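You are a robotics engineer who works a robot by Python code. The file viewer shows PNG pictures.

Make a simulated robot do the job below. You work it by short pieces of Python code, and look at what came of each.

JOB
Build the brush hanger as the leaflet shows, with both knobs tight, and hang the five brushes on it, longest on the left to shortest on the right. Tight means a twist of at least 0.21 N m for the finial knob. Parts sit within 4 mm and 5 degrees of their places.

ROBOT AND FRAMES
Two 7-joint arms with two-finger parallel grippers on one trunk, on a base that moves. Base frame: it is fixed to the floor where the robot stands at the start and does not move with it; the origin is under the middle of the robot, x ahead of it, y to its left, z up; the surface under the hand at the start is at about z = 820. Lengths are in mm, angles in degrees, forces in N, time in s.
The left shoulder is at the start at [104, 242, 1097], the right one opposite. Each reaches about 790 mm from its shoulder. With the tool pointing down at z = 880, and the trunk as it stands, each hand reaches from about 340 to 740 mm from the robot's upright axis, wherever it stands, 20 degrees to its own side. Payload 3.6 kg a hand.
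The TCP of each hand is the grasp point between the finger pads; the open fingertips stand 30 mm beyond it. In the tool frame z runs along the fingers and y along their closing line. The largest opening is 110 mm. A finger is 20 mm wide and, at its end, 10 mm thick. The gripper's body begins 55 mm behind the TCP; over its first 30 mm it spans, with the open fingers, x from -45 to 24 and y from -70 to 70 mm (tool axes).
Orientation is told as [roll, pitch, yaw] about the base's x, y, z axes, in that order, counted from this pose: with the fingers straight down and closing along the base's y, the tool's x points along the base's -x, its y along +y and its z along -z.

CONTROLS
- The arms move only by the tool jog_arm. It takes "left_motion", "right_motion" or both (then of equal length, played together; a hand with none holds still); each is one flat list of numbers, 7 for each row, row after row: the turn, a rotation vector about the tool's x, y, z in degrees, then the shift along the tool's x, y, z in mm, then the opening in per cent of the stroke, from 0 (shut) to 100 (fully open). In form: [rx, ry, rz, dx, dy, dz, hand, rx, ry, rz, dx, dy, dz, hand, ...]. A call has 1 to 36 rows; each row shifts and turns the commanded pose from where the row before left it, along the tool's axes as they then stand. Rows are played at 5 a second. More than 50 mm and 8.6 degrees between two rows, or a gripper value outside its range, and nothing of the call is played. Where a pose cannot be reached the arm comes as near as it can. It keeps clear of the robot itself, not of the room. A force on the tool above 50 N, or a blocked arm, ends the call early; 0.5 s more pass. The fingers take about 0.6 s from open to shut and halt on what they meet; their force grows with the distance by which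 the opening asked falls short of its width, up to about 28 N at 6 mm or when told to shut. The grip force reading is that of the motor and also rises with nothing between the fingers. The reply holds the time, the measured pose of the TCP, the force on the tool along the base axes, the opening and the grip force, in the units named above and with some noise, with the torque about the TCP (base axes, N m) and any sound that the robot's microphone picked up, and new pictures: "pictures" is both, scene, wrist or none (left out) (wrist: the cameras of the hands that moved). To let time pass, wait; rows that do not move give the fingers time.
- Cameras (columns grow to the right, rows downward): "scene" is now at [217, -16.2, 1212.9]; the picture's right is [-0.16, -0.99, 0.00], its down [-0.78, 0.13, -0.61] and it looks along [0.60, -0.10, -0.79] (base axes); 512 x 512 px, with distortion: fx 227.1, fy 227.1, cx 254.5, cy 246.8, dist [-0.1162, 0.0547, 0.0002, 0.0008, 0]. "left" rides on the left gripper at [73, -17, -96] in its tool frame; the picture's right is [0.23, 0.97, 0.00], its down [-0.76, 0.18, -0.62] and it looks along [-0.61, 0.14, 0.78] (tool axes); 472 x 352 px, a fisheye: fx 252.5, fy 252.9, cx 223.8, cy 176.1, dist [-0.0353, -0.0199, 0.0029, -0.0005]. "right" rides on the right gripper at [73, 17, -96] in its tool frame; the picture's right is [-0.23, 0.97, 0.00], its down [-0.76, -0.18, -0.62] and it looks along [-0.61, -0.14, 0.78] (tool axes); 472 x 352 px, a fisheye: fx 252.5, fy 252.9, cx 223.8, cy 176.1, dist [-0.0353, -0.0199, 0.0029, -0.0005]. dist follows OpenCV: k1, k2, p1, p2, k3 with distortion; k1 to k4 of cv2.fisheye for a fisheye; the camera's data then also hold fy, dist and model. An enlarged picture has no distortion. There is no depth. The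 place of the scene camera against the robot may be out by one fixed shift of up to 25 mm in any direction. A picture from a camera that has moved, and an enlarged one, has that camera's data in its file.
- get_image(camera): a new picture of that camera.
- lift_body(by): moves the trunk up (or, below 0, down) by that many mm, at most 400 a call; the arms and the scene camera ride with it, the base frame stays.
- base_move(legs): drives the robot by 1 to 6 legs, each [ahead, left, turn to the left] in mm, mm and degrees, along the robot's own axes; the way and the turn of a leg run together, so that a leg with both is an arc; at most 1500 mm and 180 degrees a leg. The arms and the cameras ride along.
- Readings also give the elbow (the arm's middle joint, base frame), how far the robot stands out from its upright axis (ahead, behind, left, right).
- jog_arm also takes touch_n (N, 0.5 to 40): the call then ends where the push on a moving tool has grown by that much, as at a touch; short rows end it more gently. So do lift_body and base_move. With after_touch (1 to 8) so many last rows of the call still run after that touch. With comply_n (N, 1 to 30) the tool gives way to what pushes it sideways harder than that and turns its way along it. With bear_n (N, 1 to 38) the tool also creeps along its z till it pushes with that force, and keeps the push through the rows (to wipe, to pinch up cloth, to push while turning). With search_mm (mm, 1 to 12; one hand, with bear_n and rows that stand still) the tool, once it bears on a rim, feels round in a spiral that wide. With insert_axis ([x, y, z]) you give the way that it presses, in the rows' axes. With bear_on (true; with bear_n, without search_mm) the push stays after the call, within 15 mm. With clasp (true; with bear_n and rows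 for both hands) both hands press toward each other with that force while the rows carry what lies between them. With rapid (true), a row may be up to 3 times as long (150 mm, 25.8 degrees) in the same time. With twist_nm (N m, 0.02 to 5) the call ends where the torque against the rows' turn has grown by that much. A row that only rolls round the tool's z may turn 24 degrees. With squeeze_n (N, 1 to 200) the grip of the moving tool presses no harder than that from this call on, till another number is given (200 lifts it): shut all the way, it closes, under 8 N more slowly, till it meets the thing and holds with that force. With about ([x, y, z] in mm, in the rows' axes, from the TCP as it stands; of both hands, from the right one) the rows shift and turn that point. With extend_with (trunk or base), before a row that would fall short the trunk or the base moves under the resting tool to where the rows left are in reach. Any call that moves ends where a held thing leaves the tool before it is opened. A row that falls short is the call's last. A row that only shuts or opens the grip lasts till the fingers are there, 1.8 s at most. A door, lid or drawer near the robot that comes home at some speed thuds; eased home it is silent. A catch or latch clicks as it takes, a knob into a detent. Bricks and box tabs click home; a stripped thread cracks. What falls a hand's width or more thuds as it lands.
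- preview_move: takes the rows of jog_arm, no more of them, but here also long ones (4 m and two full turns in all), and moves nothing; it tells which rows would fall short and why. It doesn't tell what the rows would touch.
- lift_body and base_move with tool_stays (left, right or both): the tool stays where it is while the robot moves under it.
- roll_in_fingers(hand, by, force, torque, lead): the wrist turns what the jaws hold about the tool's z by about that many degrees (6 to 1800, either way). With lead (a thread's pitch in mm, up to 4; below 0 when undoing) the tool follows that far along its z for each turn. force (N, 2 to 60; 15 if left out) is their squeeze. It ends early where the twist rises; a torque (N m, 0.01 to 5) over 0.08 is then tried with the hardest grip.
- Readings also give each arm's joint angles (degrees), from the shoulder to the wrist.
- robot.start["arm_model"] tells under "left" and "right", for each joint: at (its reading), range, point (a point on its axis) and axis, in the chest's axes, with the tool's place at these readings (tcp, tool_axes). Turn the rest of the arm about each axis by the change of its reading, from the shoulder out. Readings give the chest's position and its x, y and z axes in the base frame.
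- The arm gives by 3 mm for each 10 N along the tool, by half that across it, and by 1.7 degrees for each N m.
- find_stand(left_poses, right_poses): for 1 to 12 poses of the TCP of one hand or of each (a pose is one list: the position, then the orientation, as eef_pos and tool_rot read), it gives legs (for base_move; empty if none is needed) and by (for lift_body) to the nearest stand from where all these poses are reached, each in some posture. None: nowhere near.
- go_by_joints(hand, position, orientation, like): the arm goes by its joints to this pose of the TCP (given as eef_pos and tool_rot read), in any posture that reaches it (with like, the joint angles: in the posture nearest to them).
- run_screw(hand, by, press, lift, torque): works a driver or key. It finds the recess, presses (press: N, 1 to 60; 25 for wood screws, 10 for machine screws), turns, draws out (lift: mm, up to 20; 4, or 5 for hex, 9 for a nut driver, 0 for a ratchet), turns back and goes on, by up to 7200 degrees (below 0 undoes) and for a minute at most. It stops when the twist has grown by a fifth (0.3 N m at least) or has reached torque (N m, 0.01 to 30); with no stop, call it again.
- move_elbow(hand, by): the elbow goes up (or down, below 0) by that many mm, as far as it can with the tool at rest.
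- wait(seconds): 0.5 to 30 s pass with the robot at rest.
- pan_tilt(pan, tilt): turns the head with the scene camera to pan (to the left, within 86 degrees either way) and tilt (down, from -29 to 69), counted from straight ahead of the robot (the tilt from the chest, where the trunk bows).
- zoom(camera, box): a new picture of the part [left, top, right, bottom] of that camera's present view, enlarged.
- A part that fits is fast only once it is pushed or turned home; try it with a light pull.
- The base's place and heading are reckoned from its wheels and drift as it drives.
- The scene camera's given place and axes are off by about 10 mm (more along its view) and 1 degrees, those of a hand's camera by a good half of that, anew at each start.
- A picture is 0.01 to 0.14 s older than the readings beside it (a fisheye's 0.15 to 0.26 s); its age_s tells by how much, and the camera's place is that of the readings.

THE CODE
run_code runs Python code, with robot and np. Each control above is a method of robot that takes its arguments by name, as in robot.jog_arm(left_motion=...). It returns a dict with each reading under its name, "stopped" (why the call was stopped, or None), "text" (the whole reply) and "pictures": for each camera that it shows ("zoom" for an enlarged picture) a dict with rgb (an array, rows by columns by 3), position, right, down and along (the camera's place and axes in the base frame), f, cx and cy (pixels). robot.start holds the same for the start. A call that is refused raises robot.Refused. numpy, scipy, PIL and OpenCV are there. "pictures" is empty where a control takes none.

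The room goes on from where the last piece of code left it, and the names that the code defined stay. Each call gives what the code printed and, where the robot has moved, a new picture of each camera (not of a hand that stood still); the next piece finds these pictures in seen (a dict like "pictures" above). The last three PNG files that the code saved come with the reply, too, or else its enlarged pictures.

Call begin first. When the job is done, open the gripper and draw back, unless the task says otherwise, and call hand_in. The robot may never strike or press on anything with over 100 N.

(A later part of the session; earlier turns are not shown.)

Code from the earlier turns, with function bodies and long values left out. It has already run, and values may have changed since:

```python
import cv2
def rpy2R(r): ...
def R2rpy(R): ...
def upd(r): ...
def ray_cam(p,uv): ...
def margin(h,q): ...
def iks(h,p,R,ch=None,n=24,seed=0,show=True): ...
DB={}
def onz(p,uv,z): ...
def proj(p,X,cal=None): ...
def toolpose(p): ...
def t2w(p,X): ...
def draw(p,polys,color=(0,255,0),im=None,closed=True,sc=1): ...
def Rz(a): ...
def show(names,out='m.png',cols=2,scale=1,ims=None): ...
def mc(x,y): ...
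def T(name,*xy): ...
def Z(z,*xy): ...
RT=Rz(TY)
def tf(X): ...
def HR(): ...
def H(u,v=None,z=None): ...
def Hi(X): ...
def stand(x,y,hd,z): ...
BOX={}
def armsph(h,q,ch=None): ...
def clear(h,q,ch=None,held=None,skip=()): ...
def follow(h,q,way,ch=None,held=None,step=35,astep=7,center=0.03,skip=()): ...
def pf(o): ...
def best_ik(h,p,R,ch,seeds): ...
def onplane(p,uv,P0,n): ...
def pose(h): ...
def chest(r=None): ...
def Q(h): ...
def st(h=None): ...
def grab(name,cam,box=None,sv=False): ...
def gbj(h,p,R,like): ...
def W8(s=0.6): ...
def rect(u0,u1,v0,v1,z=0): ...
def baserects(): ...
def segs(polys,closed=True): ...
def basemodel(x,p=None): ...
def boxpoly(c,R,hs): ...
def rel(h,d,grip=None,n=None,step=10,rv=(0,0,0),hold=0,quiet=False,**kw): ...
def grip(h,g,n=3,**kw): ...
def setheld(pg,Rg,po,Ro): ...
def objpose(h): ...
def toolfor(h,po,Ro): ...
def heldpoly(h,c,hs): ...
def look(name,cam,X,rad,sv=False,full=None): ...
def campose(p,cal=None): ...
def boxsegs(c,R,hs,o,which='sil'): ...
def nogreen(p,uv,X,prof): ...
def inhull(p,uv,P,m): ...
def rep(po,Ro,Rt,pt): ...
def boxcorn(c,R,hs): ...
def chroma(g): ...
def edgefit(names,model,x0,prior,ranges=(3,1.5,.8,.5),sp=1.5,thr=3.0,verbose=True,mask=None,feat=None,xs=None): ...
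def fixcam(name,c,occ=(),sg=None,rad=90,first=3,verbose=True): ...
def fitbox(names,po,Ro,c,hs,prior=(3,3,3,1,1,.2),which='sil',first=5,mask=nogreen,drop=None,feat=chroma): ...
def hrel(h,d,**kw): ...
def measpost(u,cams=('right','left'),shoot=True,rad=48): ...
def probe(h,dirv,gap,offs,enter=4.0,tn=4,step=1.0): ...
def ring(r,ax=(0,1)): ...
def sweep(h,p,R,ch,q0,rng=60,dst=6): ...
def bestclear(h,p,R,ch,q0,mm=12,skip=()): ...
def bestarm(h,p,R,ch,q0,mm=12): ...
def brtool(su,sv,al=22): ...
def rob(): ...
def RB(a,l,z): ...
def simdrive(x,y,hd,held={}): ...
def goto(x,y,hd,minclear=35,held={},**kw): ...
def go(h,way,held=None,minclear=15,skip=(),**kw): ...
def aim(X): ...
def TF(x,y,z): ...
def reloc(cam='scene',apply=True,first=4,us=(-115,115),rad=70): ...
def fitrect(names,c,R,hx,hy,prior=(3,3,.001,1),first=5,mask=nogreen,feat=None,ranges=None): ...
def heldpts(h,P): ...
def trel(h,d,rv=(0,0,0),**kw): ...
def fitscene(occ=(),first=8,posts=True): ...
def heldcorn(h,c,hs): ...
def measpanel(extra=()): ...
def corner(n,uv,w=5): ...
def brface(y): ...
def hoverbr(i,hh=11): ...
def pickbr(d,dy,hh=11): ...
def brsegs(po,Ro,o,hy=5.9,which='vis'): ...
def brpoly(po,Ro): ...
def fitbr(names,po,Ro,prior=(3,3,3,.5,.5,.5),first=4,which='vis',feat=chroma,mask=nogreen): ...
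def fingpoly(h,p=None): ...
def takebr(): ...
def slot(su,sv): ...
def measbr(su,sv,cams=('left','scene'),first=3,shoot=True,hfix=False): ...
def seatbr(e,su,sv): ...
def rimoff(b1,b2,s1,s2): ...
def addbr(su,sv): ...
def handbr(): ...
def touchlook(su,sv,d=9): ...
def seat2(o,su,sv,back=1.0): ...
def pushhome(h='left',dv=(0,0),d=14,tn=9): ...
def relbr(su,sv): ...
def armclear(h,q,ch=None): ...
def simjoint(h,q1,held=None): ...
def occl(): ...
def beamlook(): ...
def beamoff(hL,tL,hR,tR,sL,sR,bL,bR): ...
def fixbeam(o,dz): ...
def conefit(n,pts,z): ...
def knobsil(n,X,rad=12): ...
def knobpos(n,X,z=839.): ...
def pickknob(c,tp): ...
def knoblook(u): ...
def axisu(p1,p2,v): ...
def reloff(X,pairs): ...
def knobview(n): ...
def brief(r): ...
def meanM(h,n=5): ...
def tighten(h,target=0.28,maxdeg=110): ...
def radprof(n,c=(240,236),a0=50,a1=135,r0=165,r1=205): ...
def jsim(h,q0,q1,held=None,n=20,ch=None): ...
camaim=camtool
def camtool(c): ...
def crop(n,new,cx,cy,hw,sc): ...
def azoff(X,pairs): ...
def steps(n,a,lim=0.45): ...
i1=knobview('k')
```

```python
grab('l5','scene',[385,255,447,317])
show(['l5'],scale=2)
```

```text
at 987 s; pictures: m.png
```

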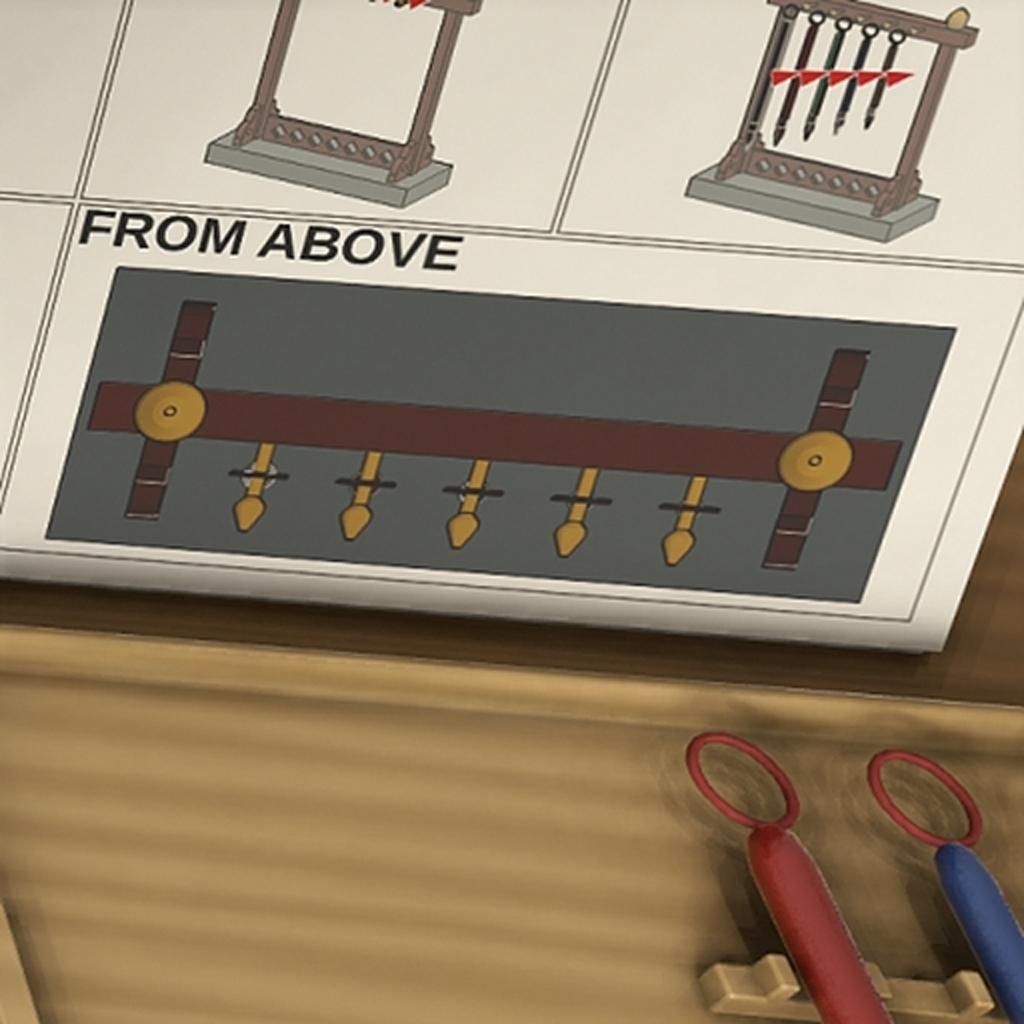

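```python
Hm=cv2.getPerspectiveTransform(np.float32([[117,267],[956,328],[860,603],[47,538]]),np.float32([[-160,61],[160,61],[160,-61],[-160,-61]]))
P=np.float32([[[170,411],[815,460],[245,531],[352,539],[458,548],[565,557],[673,565],[259,475],[366,483],[473,492],[581,500],[690,509],[268,444],[698,477],[443,489],[503,494],[255,497],[448,525],[479,528],[98,382],[89,429],[902,441]]])
print(cv2.perspectiveTransform(P,Hm)[0].round(1))
PG=TF(415,85,870)
way=[(np.array([620,100,1250]),rpy2R([0,0,20])),(np.array([520,30,1100]),rpy2R([0,0,-9])),(PG+[0,0,90],rpy2R([0,0,-9.3]))]
pf(follow('right',Q('right'),way)); print(PG)
```

```text
[[-125.1    0.1]
 [ 124.9    0.2]
 [ -83.3  -50.7]
 [ -41.   -50.5]
 [   0.8  -50.8]
 [  42.7  -51. ]
 [  84.7  -50.7]
 [ -83.9  -25.2]
 [ -41.9  -25. ]
 [   0.   -25.3]
 [  42.   -25.2]
 [  84.2  -25.4]
 [ -83.8  -11.1]
 [  83.3  -11.1]
 [ -11.7  -25. ]
 [  11.7  -25.2]
 [ -83.1  -35.1]
 [  -5.7  -40.8]
 [   6.5  -41.1]
 [-155.9   10.4]
 [-154.6  -10.6]
 [ 154.6   11.3]]
    q [ 107.   62. -100.  116.  133. -110.   81.] marg 28 err 0.0 dq 7 clear 117.5 hand-knobR
    q [  86.   82. -109.  135.   98.  -88.  103.] marg 9 err 0.0 dq 7 clear 96.0 hand-knobR
    q [  59.   77. -119.  131.   54.  -65.  114.] marg 8 err 0.0 dq 9 clear 154.3 hand-knobR
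[423.28  16.82 870.  ]
at 987 s; pictures: none, as the robot has not moved
```

```python
go('right',way[:1]); r=upd(robot.move_elbow(hand='right',by=-130)); st('right')
way2=[(np.array([520,10,1100]),rpy2R([0,0,-9])),(PG+[0,0,70],rpy2R([0,0,-9.3]))]
pf(follow('right',Q('right'),way2))
```

```text
plan clear (117.5, 'hand-knobR') marg 28
right [ 619.5   99.8 1249.3] rot [-0.5 -0.1 20.1] F [-0.4, -0.6, 0.0] M [0.02, 0.03, -0.02] open 43.4 gf 0.2 q [ 107   62 -101  117  133 -110   82]
right [ 619.7   99.5 1250.5] rot [-0.3  0.  20.1] F [1.0, -0.2, -0.3] M [0.0, 0.02, 0.0] open 43.4 gf 0.0 q [  61   53  -42  116  155 -162  118]
    q [  -6.   62.   -2.  134.  108. -127.  106.] marg 8 err 0.0 dq 13 clear 101.2 hand-knobR
    q [ -33.   37.   -3.  127.   61. -105.   78.] marg 10 err 0.0 dq 8 clear 140.0 hand-tray
at 990 s; pictures: scene, right
```

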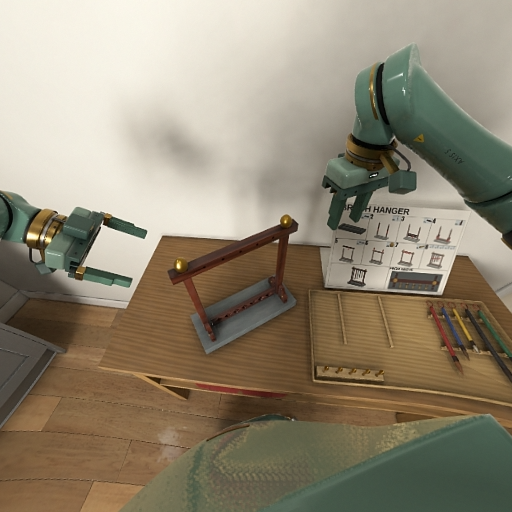

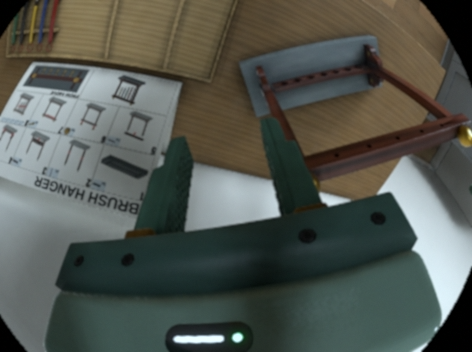

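```python
RI=rpy2R([0,-90,26.3]); print(RI)
def rate(h,p,R,ch,seeds,mm=5):
    out=[]
    for q0 in seeds:
        b=bestarm(h,p,R,ch,q0,mm=mm)
        if b: out.append(b)
    return max(out,key=lambda a:min(a[0][0],60)+a[1]*.5) if out else None
SD=[[10,50,-50,110,60,-70,60]]
for sx,sy,hd,z in [(177,299,12.4,1394),(140,300,12,1300),(100,300,12,1300),(100,250,20,1300),(60,250,15,1250),(100,330,0,1300),(60,200,20,1250)]:
    ch=stand(sx,sy,hd,z); print((sx,sy,hd,z),'x\'',tf([sx,sy,0])[0].round())
    print('   pick',[rate('right',TF(415,y,890),rpy2R([0,0,-9]),ch,SD) for y in (15,155)])
    for u in (-84,84):
        print('   ins',u,[(np.round(q).astype(int).tolist(),round(margin('right',q)),armclear('right',q,ch)) for q in iks('right',H(u,-100,287),RI,ch,n=8,show=False)[:2]])
```

```text
[[-0.   -0.44  0.9 ]
 [-0.    0.9   0.44]
 [-1.    0.   -0.  ]]
(177, 299, 12.4, 1394) x' 126.0
   pick [((167, 'wrist-tray'), 29, [-11, 76, -52, 115, 52, -55, 89]), ((167, 'wrist-tray'), 27, [-2, 52, -49, 117, 56, -88, 101])]
   ins -84 [([14, 28, -78, 125, 90, 81, -124], 19, (201, 'elbow-tray')), ([-40, -22, -22, 126, -129, 12, 93], 1, (220, 'wrist-knobL'))]
   ins 84 [([24, 61, -80, 130, 96, 72, -93], 14, (220, 'wrist-knobR')), ([-28, -7, 4, 130, -129, 29, 112], 14, (220, 'wrist-knobR'))]
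(140, 300, 12, 1300) x' 90.0
   pick [((167, 'wrist-tray'), 15, [-5, 91, -48, 129, 64, -57, 90]), ((167, 'wrist-tray'), 13, [12, 61, -51, 131, 74, -100, 111])]
   ins -84 [([36, 29, -82, 139, 102, 100, -140], 5, (150, 'upper-tray')), ([93, 11, -133, 139, 56, -164, -165], 0, (134, 'upper-knobR'))]
   ins 84 [([47, 68, -85, 143, 115, 74, -101], 1, (220, 'wrist-knobR')), ([-13, -14, 9, 143, -157, 55, 126], 1, (177, 'elbow-tray'))]
(100, 300, 12, 1300) x' 50.0
   pick [((167, 'wrist-tray'), 21, [-1, 87, -44, 123, 74, -64, 83]), ((167, 'wrist-tray'), 19, [19, 60, -53, 125, 78, -99, 107])]
   ins -84 [([47, 32, -86, 135, 109, 99, -131], 9, (191, 'upper-tray')), ([109, 1, -145, 135, 57, -147, -155], 2, (192, 'elbow-knobR'))]
   ins 84 [([54, 67, -86, 136, 121, 68, -96], 8, (220, 'wrist-knobR')), ([-5, -12, 10, 136, -159, 56, 127], 5, (173, 'elbow-tray'))]
(100, 250, 20, 1300) x' 58.0
   pick [((167, 'wrist-tray'), 14, [-6, 90, -47, 130, 63, -60, 101]), ((167, 'wrist-tray'), 15, [14, 59, -50, 129, 76, -102, 119])]
   ins -84 [([39, 28, -78, 132, 103, 104, -140], 12, (159, 'upper-tray')), ([105, 3, -140, 133, 71, -159, -149], 5, (173, 'elbow-knobR'))]
   ins 84 [([49, 66, -84, 140, 116, 82, -105], 4, (220, 'wrist-knobR')), ([-8, -20, 11, 140, -164, 53, 126], 0, (182, 'elbow-tray'))]
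(60, 250, 15, 1250) x' 19.0
   pick [((167, 'wrist-tray'), 13, [5, 89, -39, 131, 82, -74, 93]), ((167, 'wrist-tray'), 16, [39, 60, -62, 128, 90, -107, 120])]
   ins -84 [([66, 27, -88, 132, 116, 112, -135], 12, (195, 'upper-tray')), ([127, -5, -142, 132, 58, -128, -162], 5, (220, 'wrist-knobL'))]
   ins 84 [([72, 63, -91, 137, 132, 77, -105], 7, (220, 'wrist-knobR')), ([-64, 130, 39, 137, 1, -93, 151], 2, (220, 'wrist-knobR'))]
(100, 330, 0, 1300) x' 45.0
   pick [((167, 'wrist-tray'), 31, [17, 71, -46, 113, 84, -85, 72]), ((167, 'wrist-tray'), 28, [33, 51, -61, 116, 83, -103, 98])]
   ins -84 [([57, 29, -93, 130, 118, 89, -121], 14, (215, 'elbow-tray')), ([26, 23, -64, 130, -18, -67, 77], 14, (153, 'upper-tray'))]
   ins 84 [([65, 57, -93, 127, 126, 56, -89], 17, (220, 'wrist-knobR')), ([33, 52, -56, 127, -18, -42, 92], 17, (217, 'elbow-tray'))]
(60, 200, 20, 1250) x' 27.0
   pick [((167, 'wrist-tray'), 8, [4, 87, -39, 136, 79, -78, 105]), ((167, 'wrist-tray'), 15, [41, 57, -65, 129, 89, -109, 130])]
   ins -84 [([63, 22, -84, 127, 112, 116, -141], 17, (178, 'upper-tray')), ([125, -6, -139, 127, 64, -129, -164], 8, (220, 'wrist-knobL'))]
   ins 84 [([70, 58, -88, 138, 129, 88, -112], 6, (220, 'wrist-knobR'))]
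at 990 s; pictures: none, as the robot has not moved
```

```python
def testpeg(ch,roll,yw,u=0,y=85,verbose=False):
    Rp=rpy2R([0,0,yw]); b=rate('right',TF(415,y,890),Rp,ch,[[10,50,-50,110,60,-70,60-yw]])
    if not b: return None
    Ri=RI@Rz(roll)
    way=[(TF(415,y,1000),Rp),(H(u,-130,287),Ri),(H(u,-70,287),Ri)]
    o=follow('right',b[2],way,ch=ch,center=0.1)
    if verbose: pf(o)
    return min(a[1] for a in o),max(a[2] for a in o),min(a[4] for a in o),o[-1][0].astype(int).tolist()
for S_ in [None,(110,330,0,1380),(110,300,5,1420),(60,300,0,1350)]:
    ch=chest() if S_ is None else stand(*S_); print(S_)
    for roll,yw in [(0,-9),(-90,81),(180,171),(90,-99)]:
        print('  ',roll,yw,testpeg(ch,roll,yw))
```

```text
None
   0 -9 (0, np.float64(51.2), (np.float64(114.0), 'hand-beam'), [10, 39, -62, 127, -44, -64, 102])
   -90 81 (0, np.float64(51.1), (np.float64(114.0), 'hand-beam'), [15, 41, -68, 127, -42, -69, 16])
   180 171 (0, np.float64(51.0), (np.float64(114.0), 'hand-beam'), [16, 41, -69, 127, -42, -70, -73])
   90 -99 (0, np.float64(53.0), (np.float64(114.0), 'hand-beam'), [-23, 0, -18, 127, -10, -15, 100])
(110, 330, 0, 1380)
   0 -9 (7, np.float64(0.0), (np.float64(114.0), 'hand-beam'), [19, 31, -55, 114, -34, -39, 85])
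   -90 81 (7, np.float64(0.0), (np.float64(114.0), 'hand-beam'), [21, 32, -57, 114, -34, -41, -2])
   180 171 (7, np.float64(0.0), (np.float64(114.0), 'hand-beam'), [24, 33, -61, 114, -35, -44, -87])
   90 -99 (0, np.float64(19.3), (np.float64(114.0), 'hand-beam'), [-3, 4, -23, 114, 15, -23, 90])
(110, 300, 5, 1420)
   0 -9 (10, np.float64(0.0), (np.float64(114.0), 'hand-beam'), [16, 29, -56, 109, -47, -42, 97])
   -90 81 (10, np.float64(0.0), (np.float64(114.0), 'hand-beam'), [19, 31, -60, 109, -46, -46, 11])
   180 171 (10, np.float64(0.0), (np.float64(114.0), 'hand-beam'), [22, 32, -64, 109, -45, -49, -76])
   90 -99 (10, np.float64(0.0), (np.float64(114.0), 'hand-beam'), [-6, 2, -22, 109, -1, -14, 97])
(60, 300, 0, 1350)
   0 -9 (12, np.float64(0.0), (np.float64(114.0), 'hand-beam'), [33, 26, -60, 107, -25, -43, 85])
   -90 81 (12, np.float64(0.0), (np.float64(112.8), 'hand-tray'), [34, 27, -63, 107, -25, -44, -2])
   180 171 (12, np.float64(0.0), (np.float64(114.0), 'hand-beam'), [37, 28, -66, 107, -25, -46, -88])
   90 -99 (0, np.float64(0.3), (np.float64(113.4), 'hand-tray'), [9, 1, -25, 107, 10, -28, 99])
at 990 s; pictures: none, as the robot has not moved
```

```python
for S_ in [(100,320,0,1400),(80,320,0,1420),(80,280,0,1420),(100,340,-8,1400)]:
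    ch=stand(*S_); print(S_)
    for u,y in [(84,15),(0,85),(-84,155)]:
        print('  ',u,y,testpeg(ch,0,-9,u,y))
    pL,RL=camaim('left',H(-400,-80,292),H(0,-25,287),up=(0,0,-1),off=(15,0))
    print('  left',np.round(Hi(pL)),R2rpy(RL).round(),bestarm('left',pL,RL,ch,Q('left'),mm=3))
```

```text
(100, 320, 0, 1400)
   84 15 (14, np.float64(0.0), (np.float64(111.0), 'hand-knobR'), [13, 30, -38, 105, -32, -18, 71])
   0 85 (11, np.float64(0.0), (np.float64(114.0), 'hand-beam'), [18, 27, -54, 108, -40, -36, 87])
   -84 155 (12, np.float64(0.0), (np.float64(111.0), 'hand-knobL'), [28, 21, -73, 107, -38, -56, 99])
  left [-283.  -62.  320.] [ -9. -67. -56.] ((262, 'wrist-beam'), 19, [-8, 59, -7, 125, 115, -50, -35])
(80, 320, 0, 1420)
   84 15 (21, np.float64(0.0), (np.float64(111.0), 'hand-knobR'), [13, 25, -34, 97, -33, -10, 65])
   0 85 (18, np.float64(0.0), (np.float64(114.0), 'hand-beam'), [17, 23, -49, 101, -46, -28, 86])
   -84 155 (18, np.float64(0.0), (np.float64(111.0), 'hand-knobL'), [26, 19, -69, 101, -44, -49, 100])
  left [-283.  -62.  320.] [ -9. -67. -56.] ((262, 'wrist-beam'), 25, [-4, 54, -10, 119, 115, -54, -36])
(80, 280, 0, 1420)
   84 15 (20, np.float64(0.0), (np.float64(111.0), 'hand-knobR'), [16, 21, -40, 96, -40, -16, 74])
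   0 85 (19, np.float64(0.0), (np.float64(114.0), 'hand-beam'), [23, 20, -59, 98, -46, -37, 94])
   -84 155 (21, np.float64(0.0), (np.float64(111.0), 'hand-knobL'), [38, 15, -84, 95, -36, -63, 111])
  left [-283.  -62.  320.] [ -9. -67. -56.] ((262, 'wrist-beam'), 28, [-8, 51, 0, 116, 123, -64, -39])
(100, 340, -8, 1400)
   84 15 (21, np.float64(0.0), (np.float64(111.0), 'hand-knobR'), [19, 24, -41, 98, -12, -10, 48])
   0 85 (17, np.float64(0.0), (np.float64(114.0), 'hand-beam'), [19, 20, -51, 103, -33, -24, 71])
   -84 155 (16, np.float64(0.0), (np.float64(111.0), 'hand-knobL'), [27, 17, -70, 104, -39, -44, 91])
  left [-283.  -62.  320.] [ -9. -67. -56.] ((262, 'wrist-beam'), 12, [-29, 58, 11, 132, 110, -44, -34])
at 990 s; pictures: none, as the robot has not moved
```

```python
RL0=rpy2R([-9,-67,-56])
go('left',[(H(-330,20,380),rpy2R([-4,-60,-65]))])
r=upd(robot.move_elbow(hand='right',by=50)); st('right')
goto(80,300,0)
r=upd(robot.lift_body(by=1420-chest()[0][2])); print(chest()[0]); st('left'); st('right')
```

```text
plan clear (160.5, 'hand-knobL') marg 24
left [ 505.2  611.1 1230.6] rot [ -3.7 -60.4 -65. ] F [0.0, 0.0, -0.1] M [0.01, 0.02, 0.04] open 109.9 gf 0.1 q [ 24  66 -23 114 140 -74 -36]
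right [ 620.6  101.4 1250.1] rot [-0.4  0.  20. ] F [-0.1, -0.8, -0.1] M [0.0, -0.01, -0.01] open 43.4 gf 0.1 q [  74   59  -60  116  141 -138  100]
drive clear (127.5, 'right hand-knobR')
[ 81.5 307.   -0.1] None [85.8, 304.3, 1394.9]
[  86.68  307.53 1420.6 ]
left [ 468.1  543.7 1254.6] rot [ -3.8 -60.2 -77.4] F [-1.1, 1.0, 0.7] M [0.03, 0.0, -0.01] open 109.9 gf 0.1 q [ 24  65 -22 113 140 -76 -34]
right [ 469.    19.4 1274.2] rot [-0.3 -0.1  7.7] F [-0.6, 0.2, 0.6] M [-0.01, 0.0, -0.02] open 43.4 gf 0.1 q [  94   62  -85  116  135 -119   87]
at 995 s; pictures: scene, right, left
```

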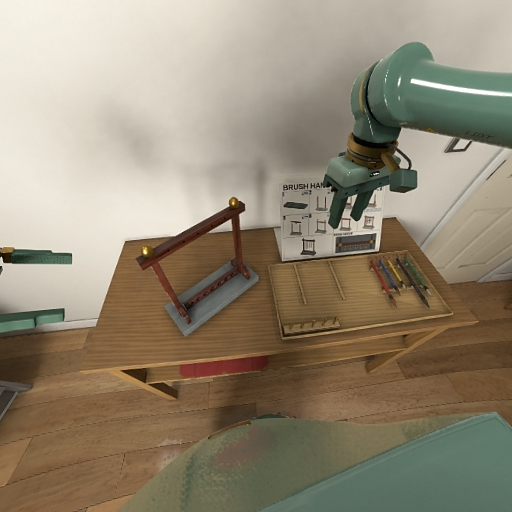

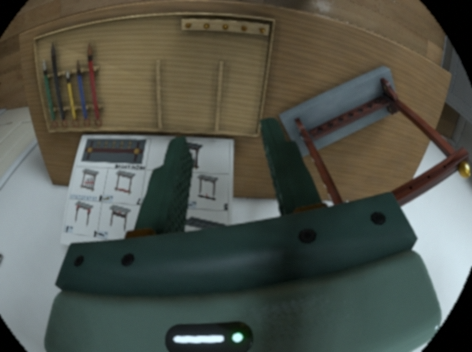

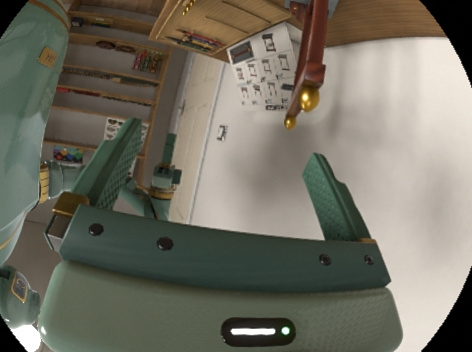

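```python
r=upd(robot.move_elbow(hand='right',by=-120)); st('right')
way2=[(np.array([450,20,1080]),rpy2R([0,0,-9.3]))]
go('right',way2)
W8(); x=reloc('right',first=12); print(x)
```

```text
right [ 468.5   19.5 1274.4] rot [-0.1  0.1  7.7] F [0.0, 0.6, -0.3] M [0.02, 0.02, -0.01] open 43.4 gf 0.0 q [  61   53  -43  116  154 -161  117]
plan clear (200.2, 'hand-knobR') marg 7
right [ 449.8   18.8 1081.5] rot [ 0.1  0.  -9.3] F [0.4, -0.3, 0.6] M [0.0, 0.0, 0.03] open 43.4 gf 0.0 q [  25   47  -33  114  100 -129   96]
fit [ 3.15  3.2   0.   -0.24] n [85, 112] med 0.10
[ 3.15  3.2   0.   -0.24]
at 999 s; pictures: scene, right, rl.png
```

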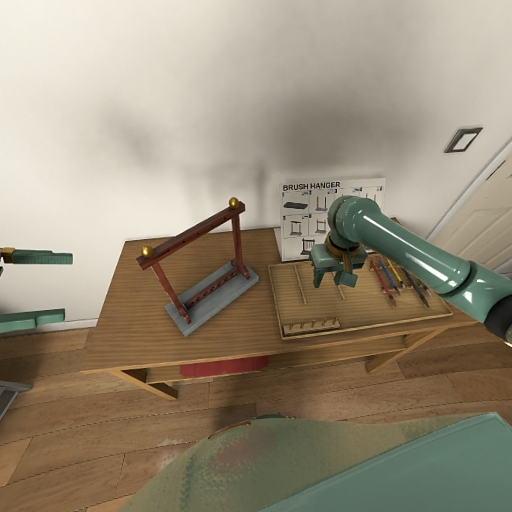

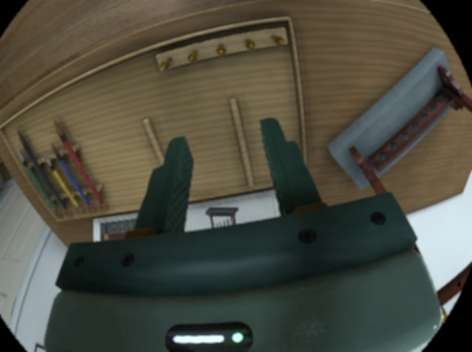

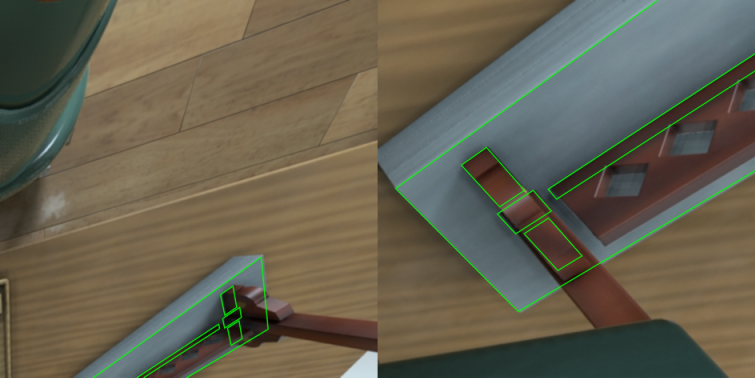

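```python
RP=rpy2R([0,0,-9.3])
go('right',[(TF(440,85,950),RP)],grip=40); W8()
look('a','right',TF(415,85,860),85)
go('right',[(TF(400,20,935),rpy2R([0,0,60]))]); W8()
look('b','right',TF(415,75,860),85)
show(['a','b'],scale=1.5,cols=1)
```

```text
plan clear (150.0, 'hand-tray') marg 34
right [449.2  12.3 949.4] rot [-0.4  0.1 -9.1] F [0.4, -0.2, -1.2] M [-0.03, -0.02, -0.01] open 43.4 gf 0.1 q [  14   36  -32   95   71 -107   72]
plan clear (135.0, 'hand-tray') marg 44
right [397.8 -44.1 933.5] rot [ 0.2 -0.1 60.1] F [0.9, -0.2, 0.3] M [0.03, -0.01, -0.01] open 43.4 gf 0.1 q [  7  51 -36 100  72 -90  -2]
at 1003 s; pictures: scene, right, m.png
```

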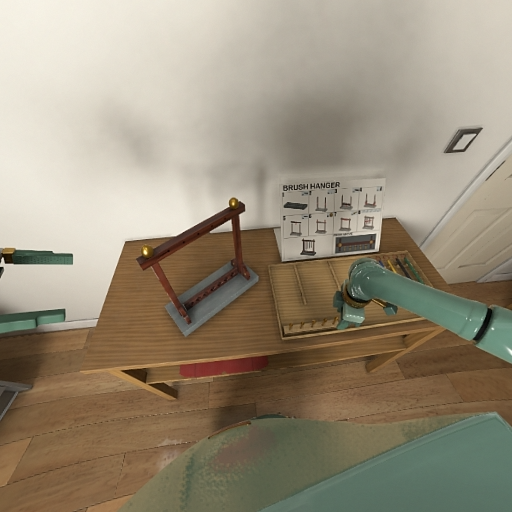

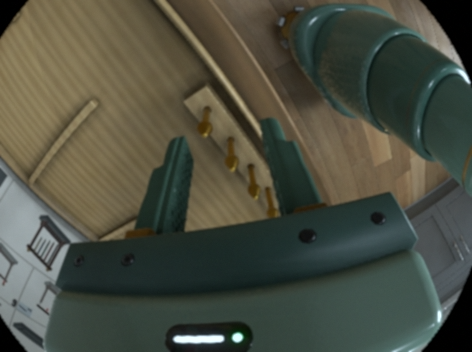

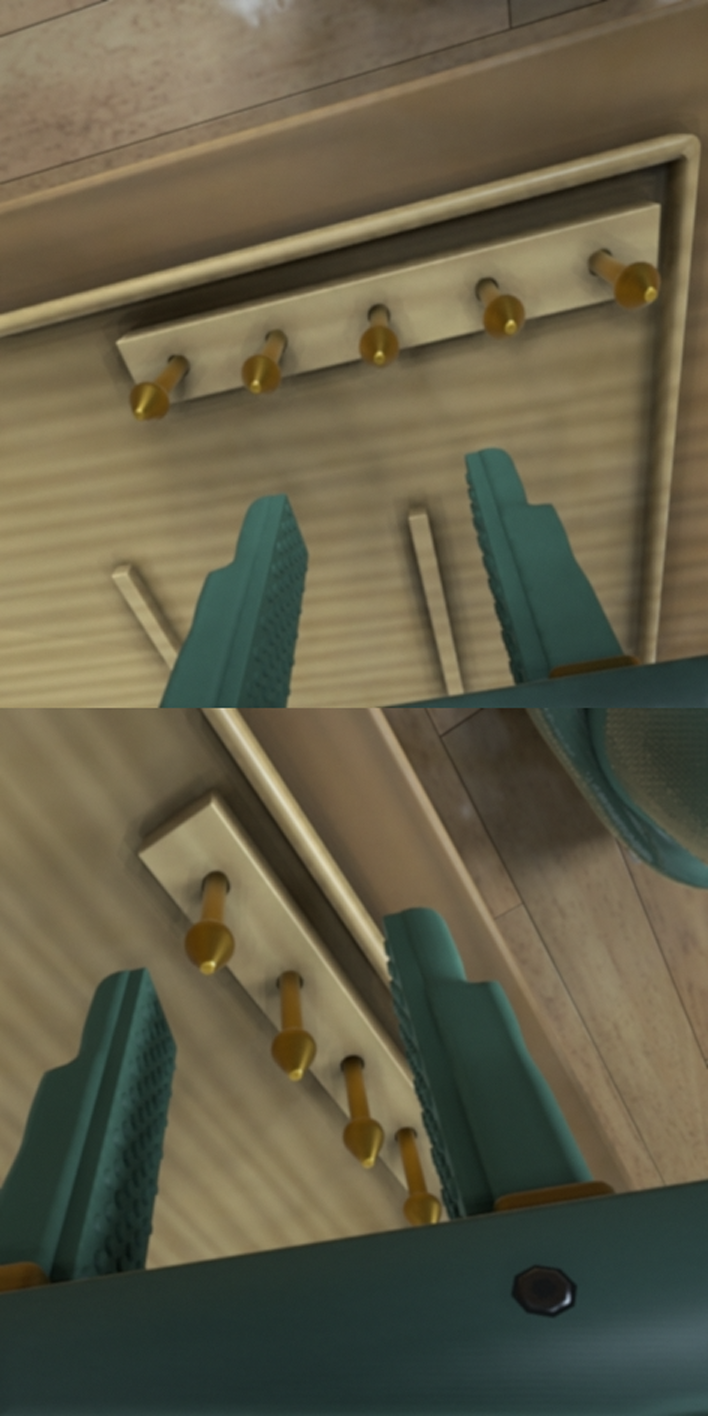

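```python
ta=[(141,415),(256,388),(379,360),(511,327),(651,295)]; tb=[(207,969),(297,1075),(368,1162)]
ha=[(178,366),(276,342),(379,316),(486,290),(600,263)]; hb=[(215,884),(289,982),(352,1066)]
tp_=[T('tip',a,b) for a,b in zip(ta,tb)]; hl=[T('hole',a,b) for a,b in zip(ha,hb)]
zt=np.mean([t[2] for t in tp_]); zh=np.mean([t[2] for t in hl])
PT=Z(zt,*ta); PHo=Z(zh,*ha)
for a,b in zip(PT,PHo): print(tf(a),tf(b))
```

```text
tip [413.27 -48.37 884.29] res 0.54 gain 1.8
tip [418.46 -13.45 884.74] res 0.25 gain 1.8
tip [424.35  21.38 884.32] res 0.19 gain 1.9
hole [412.87 -48.91 840.56] res 0.38 gain 2.2
hole [418.6  -13.65 840.37] res 0.40 gain 2.2
hole [424.2   21.84 840.57] res 0.58 gain 2.3
[415.05  19.25 884.45] [414.97  18.49 840.5 ]
[414.95  54.31 884.45] [414.86  54.26 840.5 ]
[415.08  89.7  884.45] [414.52  90.15 840.5 ]
[414.47 125.64 884.45] [414.47 125.59 840.5 ]
[414.59 161.41 884.45] [414.63 161.53 840.5 ]
at 1003 s; pictures: none, as the robot has not moved
```

```python
PEGT=[TF(414.8,y,884.5) for y in (19,54.3,89.8,125.6,161.4)]
BOX['pegs']=(TF(415,90,855),RT,np.array([14,90,30]))
def pegpoly(tip,d,o,L=59.5):
    d=np.array(d,float); w=np.cross(d,np.array(tip)-o); w/=np.linalg.norm(w)
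    pr=[(0,1.2),(10,6),(16,2.9),(L,2.9)]
    return np.array([tip+d*s+w*r for s,r in pr]+[tip+d*s-w*r for s,r in pr[::-1]])
go('right',[(PEGT[0]+[0,0,42],RP)],grip=24,skip=('pegs',)); W8()
look('a','right',PEGT[0]-[0,0,15],25)
pL,RL=camaim('left',H(-390,-85,292),H(0,-25,287),up=(0,0,-1),off=(15,0))
go('left',[(pL,RL)])
show(['a'],ims=[draw('a',[t2w('a',[[0,0,0],[0,0,90]]),t2w('a',[[0,0,toolpose(DB['a'])[0][2]-884.5]])])],scale=1.5)
```

```text
plan clear (126.5, 'hand-tray') marg 44
right [412.7 -49.3 926.6] rot [ 0.5  0.2 -9.5] F [0.0, 0.1, 0.3] M [0.0, -0.02, -0.03] open 26.8 gf 0.0 q [  5  44 -27  96  71 -95  62]
plan clear (170.2, 'hand-beam') marg 25
left [ 458.3  523.2 1169.6] rot [ -8.6 -66.7 -55.2] F [0.3, -0.4, 0.3] M [-0.01, -0.02, 0.02] open 109.9 gf 0.1 q [  0  60 -16 118 119 -46 -42]
at 1007 s; pictures: scene, right, left, m.png
```

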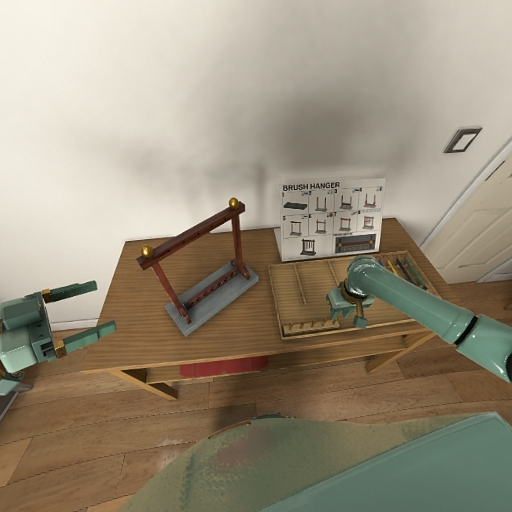

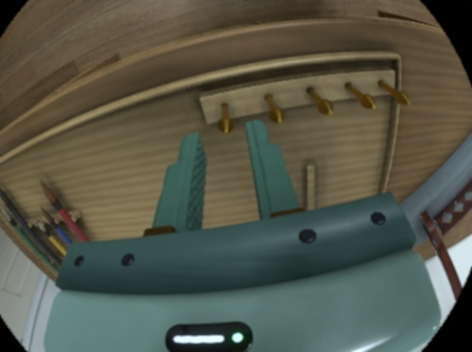

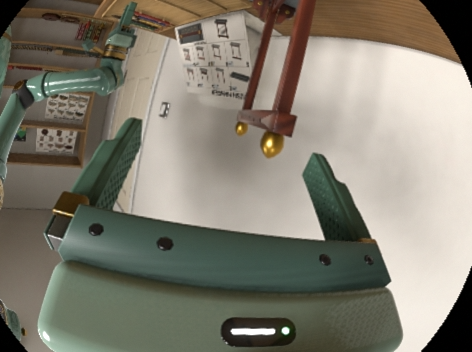

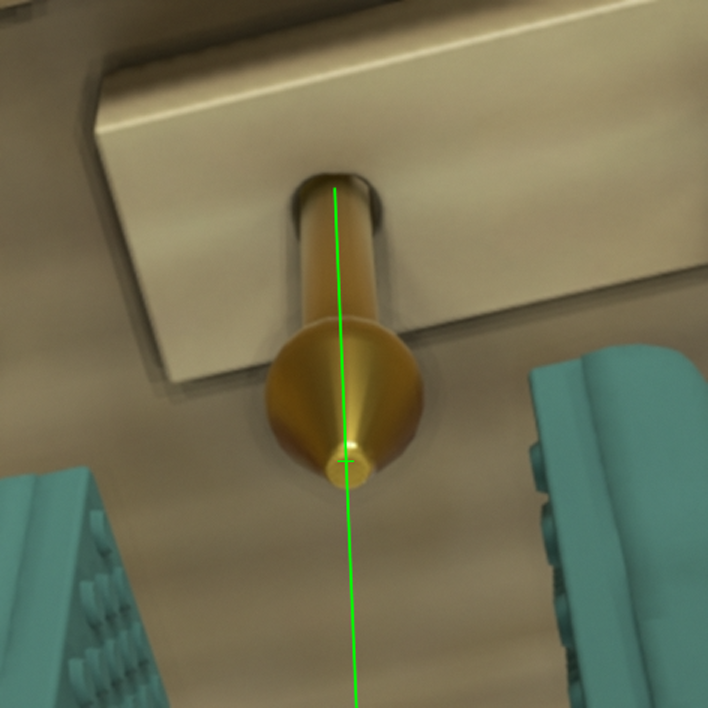

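```python
PEGP=np.array([[0,0,s] for s in np.linspace(8,68,8)])
def pickpeg(px):
    n,uv=mc(*px); c=onz(n,uv,884.5)[0]; tp,tR=toolpose(DB[n]); d=c-t2w(n,[[0,-0.5,tp[2]-884.5]])[0]; d[2]=0; print('corr',d)
    rel('right',d,n=1,quiet=True)
    r=rel('right',[0,0,892.5-tp[2]],touch_n=3,step=5,quiet=True); assert not r['stopped']
    r=grip('right',0,squeeze_n=200); W8(); look('b','right',t2w_now([0,0,32]),28); assert 8<r['right_opening']<14
    r=rel('right',[0,0,24],step=3,touch_n=8); assert not r['stopped']
    rel('right',[0,0,50],step=15,quiet=True); W8(); look('c','right',t2w_now([0,0,40]),28)
    show(['b','c'],ims=[draw(n,[pegpoly(t2w(n,[[0,-.5,8]])[0],toolpose(DB[n])[1][:,2],campose(DB[n])[0])]) for n in 'bc'])
def t2w_now(X,h='right'): p,R=pose(h); return p+R@np.array(X,float)
pickpeg((348,470))
```

```text
corr [0.84 0.37 0.  ]
right [412.3 -48.1 893.6] rot [ 0.1 -0.2 -9.4] F [0.8, 0.5, 0.0] M [0.02, -0.02, 0.01] open 10.1 gf 27.9 q [  6  41 -28  89  65 -90  57]
right [412.  -49.1 917.1] rot [ 0.  -0.2 -9.4] F [0.3, -0.3, -1.4] M [-0.01, 0.0, 0.0] open 10.1 gf 27.4 q [  6  43 -28  94  69 -94  61]
at 1015 s; pictures: scene, right, m.png
```

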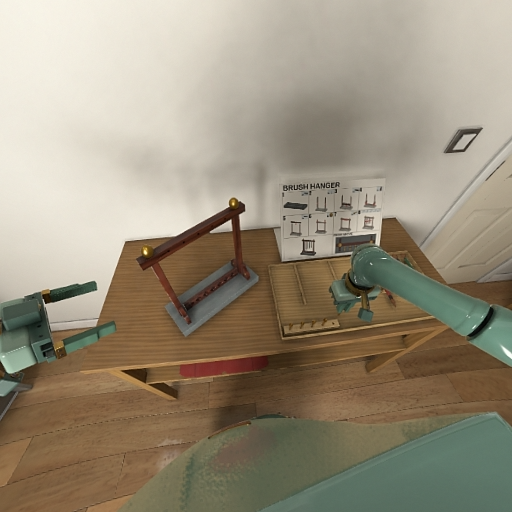

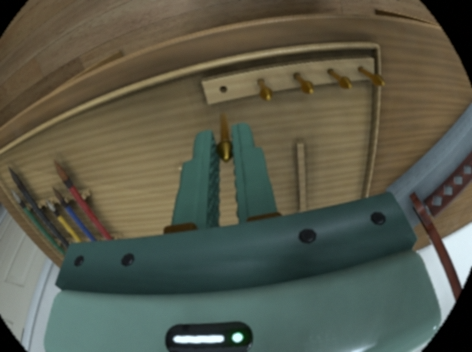

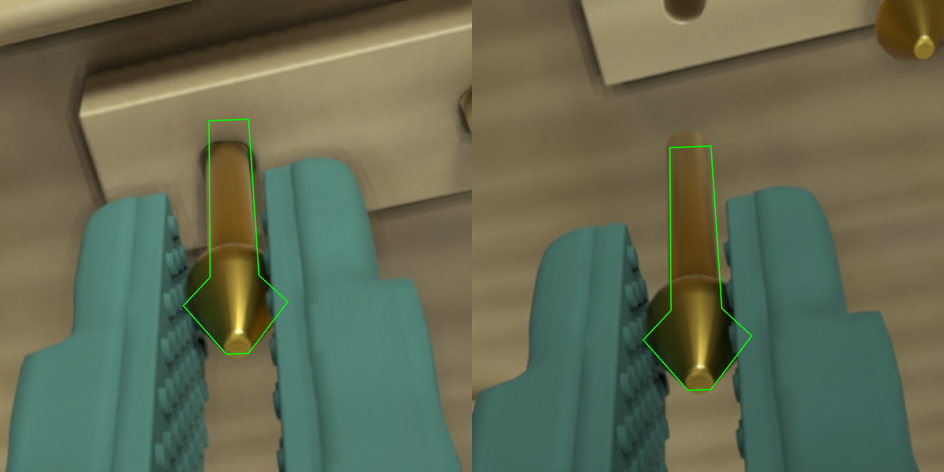

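```python
def tohole(u,v=-100):
    p0=pose('right')[0]
    go('right',[(np.array([p0[0],p0[1],1010]),RP),(H(u,-150,287.3),RI),(H(u,v,287.3),RI)],held=PEGP)
def pegviews(u,rad=25,v=-18):
    W8(); X=H(u,v,287.3)
    look('r','right',X,rad); look('l','left',X,rad); look('s','scene',X,rad)
tohole(84)
pegviews(84,35,-30); show(['r','l','s'])
```

```text
plan clear (21.0, 'held-beam') marg 18
code12:19: UserWarning: Gimbal lock detected. Setting third angle to zero since it is not possible to uniquely determine all angles.
  if not quiet: st(h)
right [ 583.6  184.4 1138.8] rot [ 26.5 -90.    0. ] F [1.1, -0.2, -0.7] M [0.01, 0.02, 0.0] open 10.1 gf 28.4 q [  7  21 -28 103  -6 -10  32]
at 1021 s; pictures: scene, right, m.png
```

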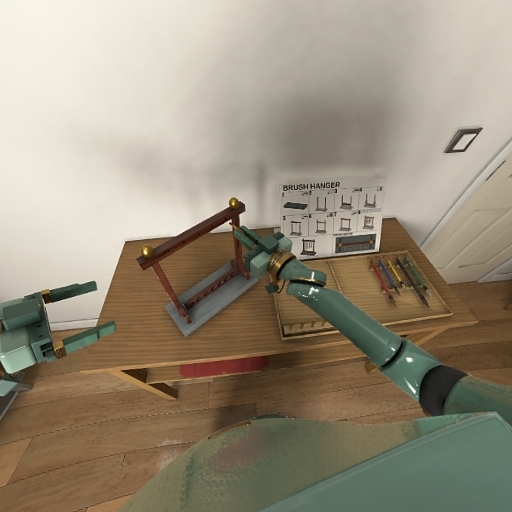

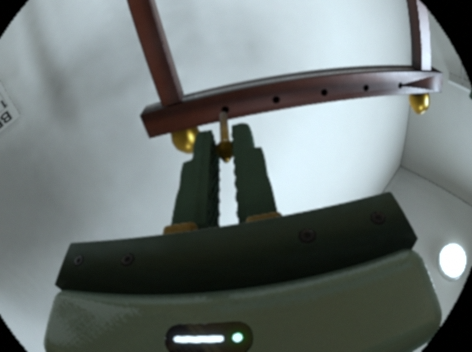

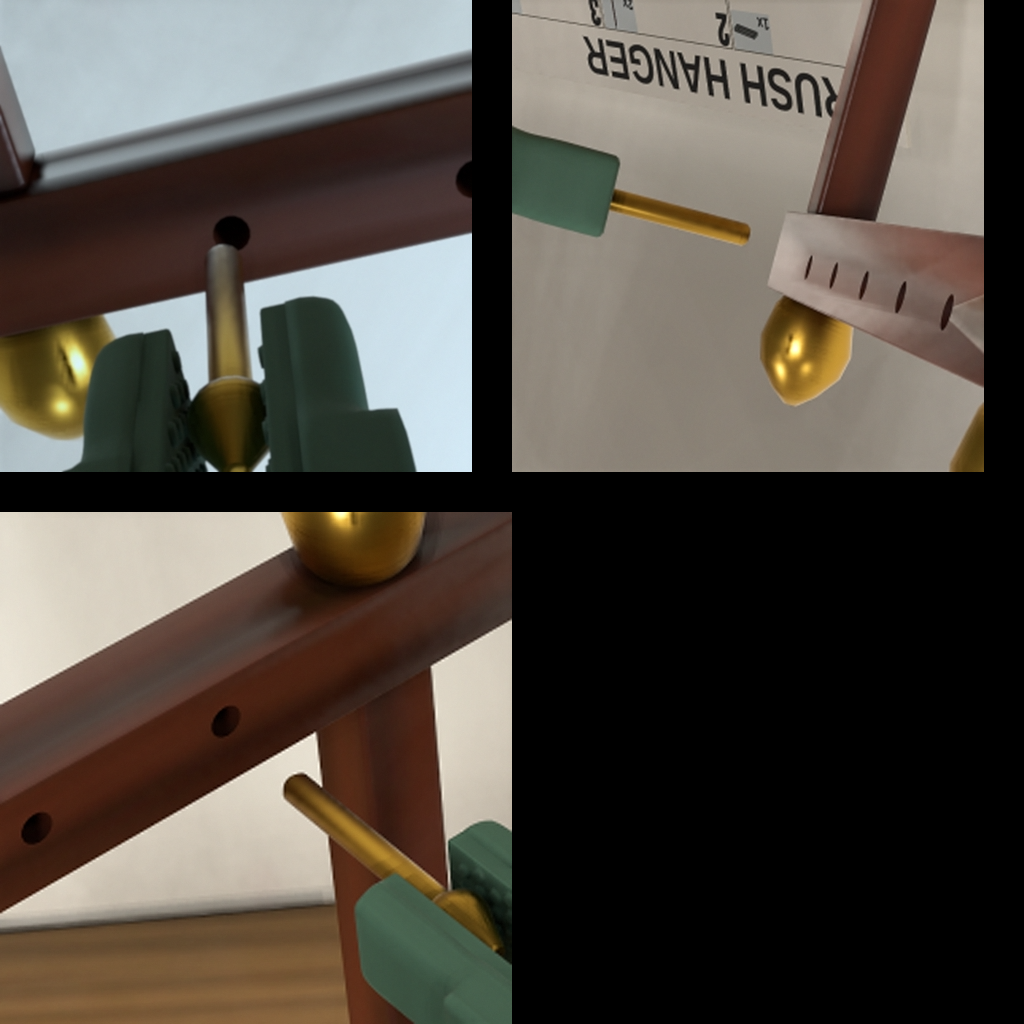

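```python
import warnings; warnings.filterwarnings('ignore')
def linedir(pairs):
    N=[]
    for pa,pb in pairs:
        n,ua=mc(*pa);_,ub=mc(*pb); o,Rc=campose(DB[n]); da,db=ray_cam(DB[n],[ua,ub])@Rc.T; m=np.cross(da,db); N.append(m/np.linalg.norm(m))
    d=np.linalg.svd(np.array(N))[2][-1]; d=d*np.sign(d@HR()[:,1]); e=d@HR(); print('dir: u %.1f deg, z %.1f deg'%(np.degrees(e[0]),np.degrees(e[2])),'res',np.degrees(np.array(N)@d)); return d
x=reloff(H(84,-20,287),[((808,267),(746,235)),((226,721),(296,787)),((231,233),(224,260))])
d=linedir([((746,235),(614,200)),((296,787),(437,901)),((224,260),(229,385))])
print(T('hole',(808,267),(231,233))); print(Hi(T('hole',(808,267),(231,233))),Hi(T('end',(746,235),(224,260))),Hi(t2w_now([0,0,68])))
```

```text
offset uvz [-0.82 19.04  3.86] res [0.46, 0.49, 0.19]
dir: u 0.1 deg, z -0.7 deg res [-0.1   0.14  0.12]
hole [ 663.    223.16 1141.5 ] res 0.76 gain 1.1
[ 663.    223.16 1141.5 ]
hole [ 663.    223.16 1141.5 ] res 0.76 gain 1.1
end [ 646.58  214.29 1137.76] res 0.78 gain 1.1
[ 85.13 -12.15 290.66] [ 85.81 -30.8  286.92] [ 84.71 -32.26 287.69]
at 1021 s; pictures: none, as the robot has not moved
```

```python
hrel('right',[-0.8,16,3.8],touch_n=2.5,step=4)
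def pv(u,v=-14):
    W8(); X=H(u,v,290)
    look('r','right',X,13); look('l','left',X,13); look('s','scene',X,13)
    crop('l','l',*proj(DB['l'],X)[0],80,2.95)
    show(['r','l'],scale=1)
pv(84)
```

```text
right [ 598.1  193.2 1142.4] rot [-65.6 -89.9  91.9] F [-1.0, 1.3, 0.0] M [-0.01, 0.02, 0.0] open 10.1 gf 27.8 q [ 10  20 -29 100  -5 -11  32]
at 1023 s; pictures: scene, right, m.png
```

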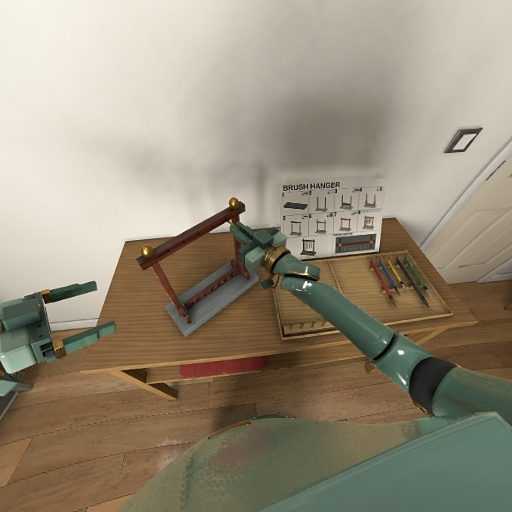

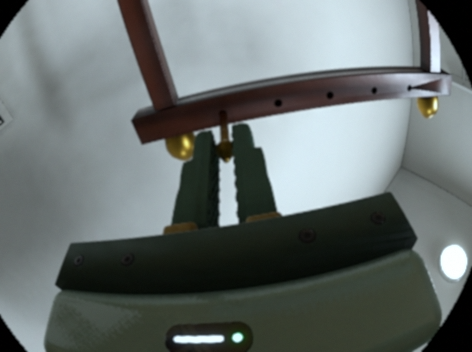

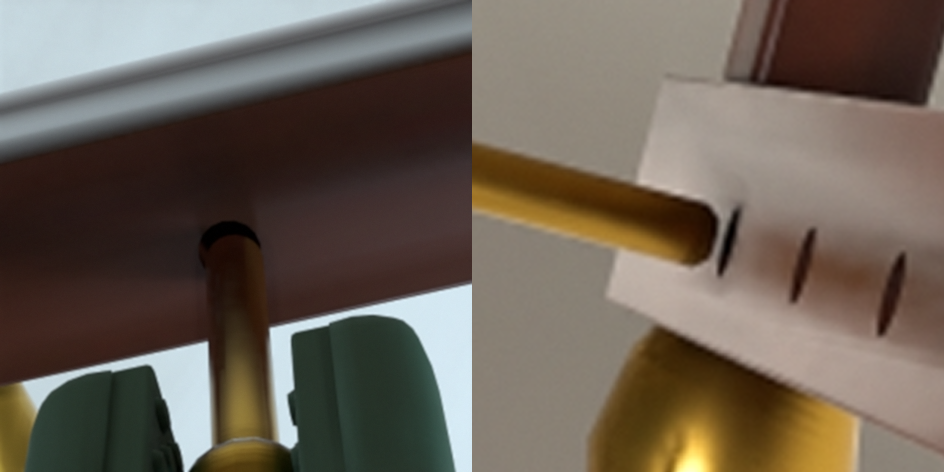

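```python
def pushv(d,tn=3,step=1.0):
    a=pose('right')[0]; r=hrel('right',[0,d,0],step=step,touch_n=tn,hold=1,quiet=True); b=W8(); print('went',((pose('right')[0]-a)@HR()).round(1),'stop' if r['stopped'] else 'free','F',(np.array(b['right_mean force'])@HR()).round(1),'TCP',Hi(pose('right')[0]).round(1)); return r
hrel('right',[0.3,0,0],n=1,quiet=True)
pushv(9)
W8(); X=H(84,-20,290); look('r','right',X,25); look('l','left',X,25); show(['r','l'])
```

```text
went [-0.3  8.8  0. ] free F [ 0.3 -0.1  0.6] TCP [ 83.1 -75.  291.5]
at 1027 s; pictures: scene, right, m.png
```

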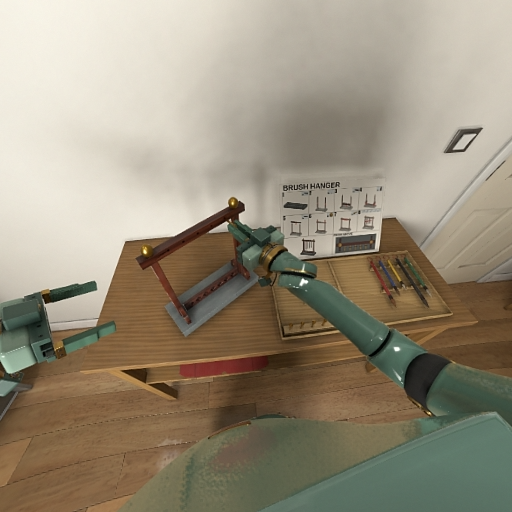

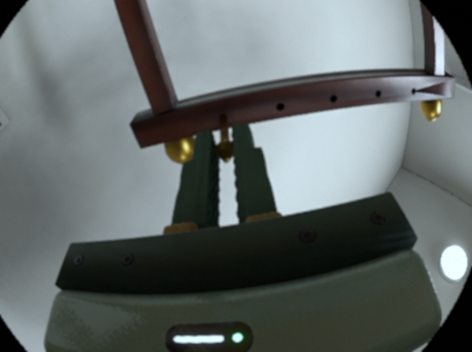

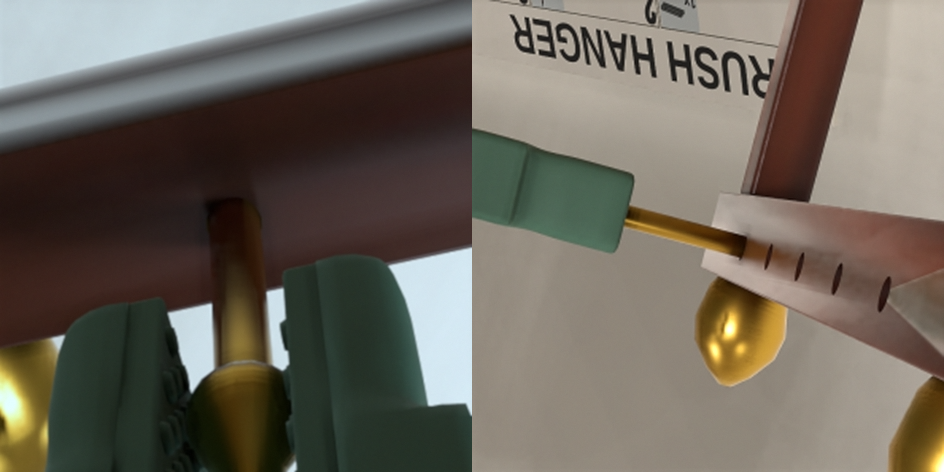

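```python
DB['l0']=DB['l']
pushv(15)
look('r','right',X,25); look('l','left',X,25); show(['l0','l'])
```

```text
went [-0.1  6.3 -0.7] stop F [ 0.2 -2.   0.6] TCP [ 83.1 -68.7 291. ]
at 1030 s; pictures: scene, right, m.png
```

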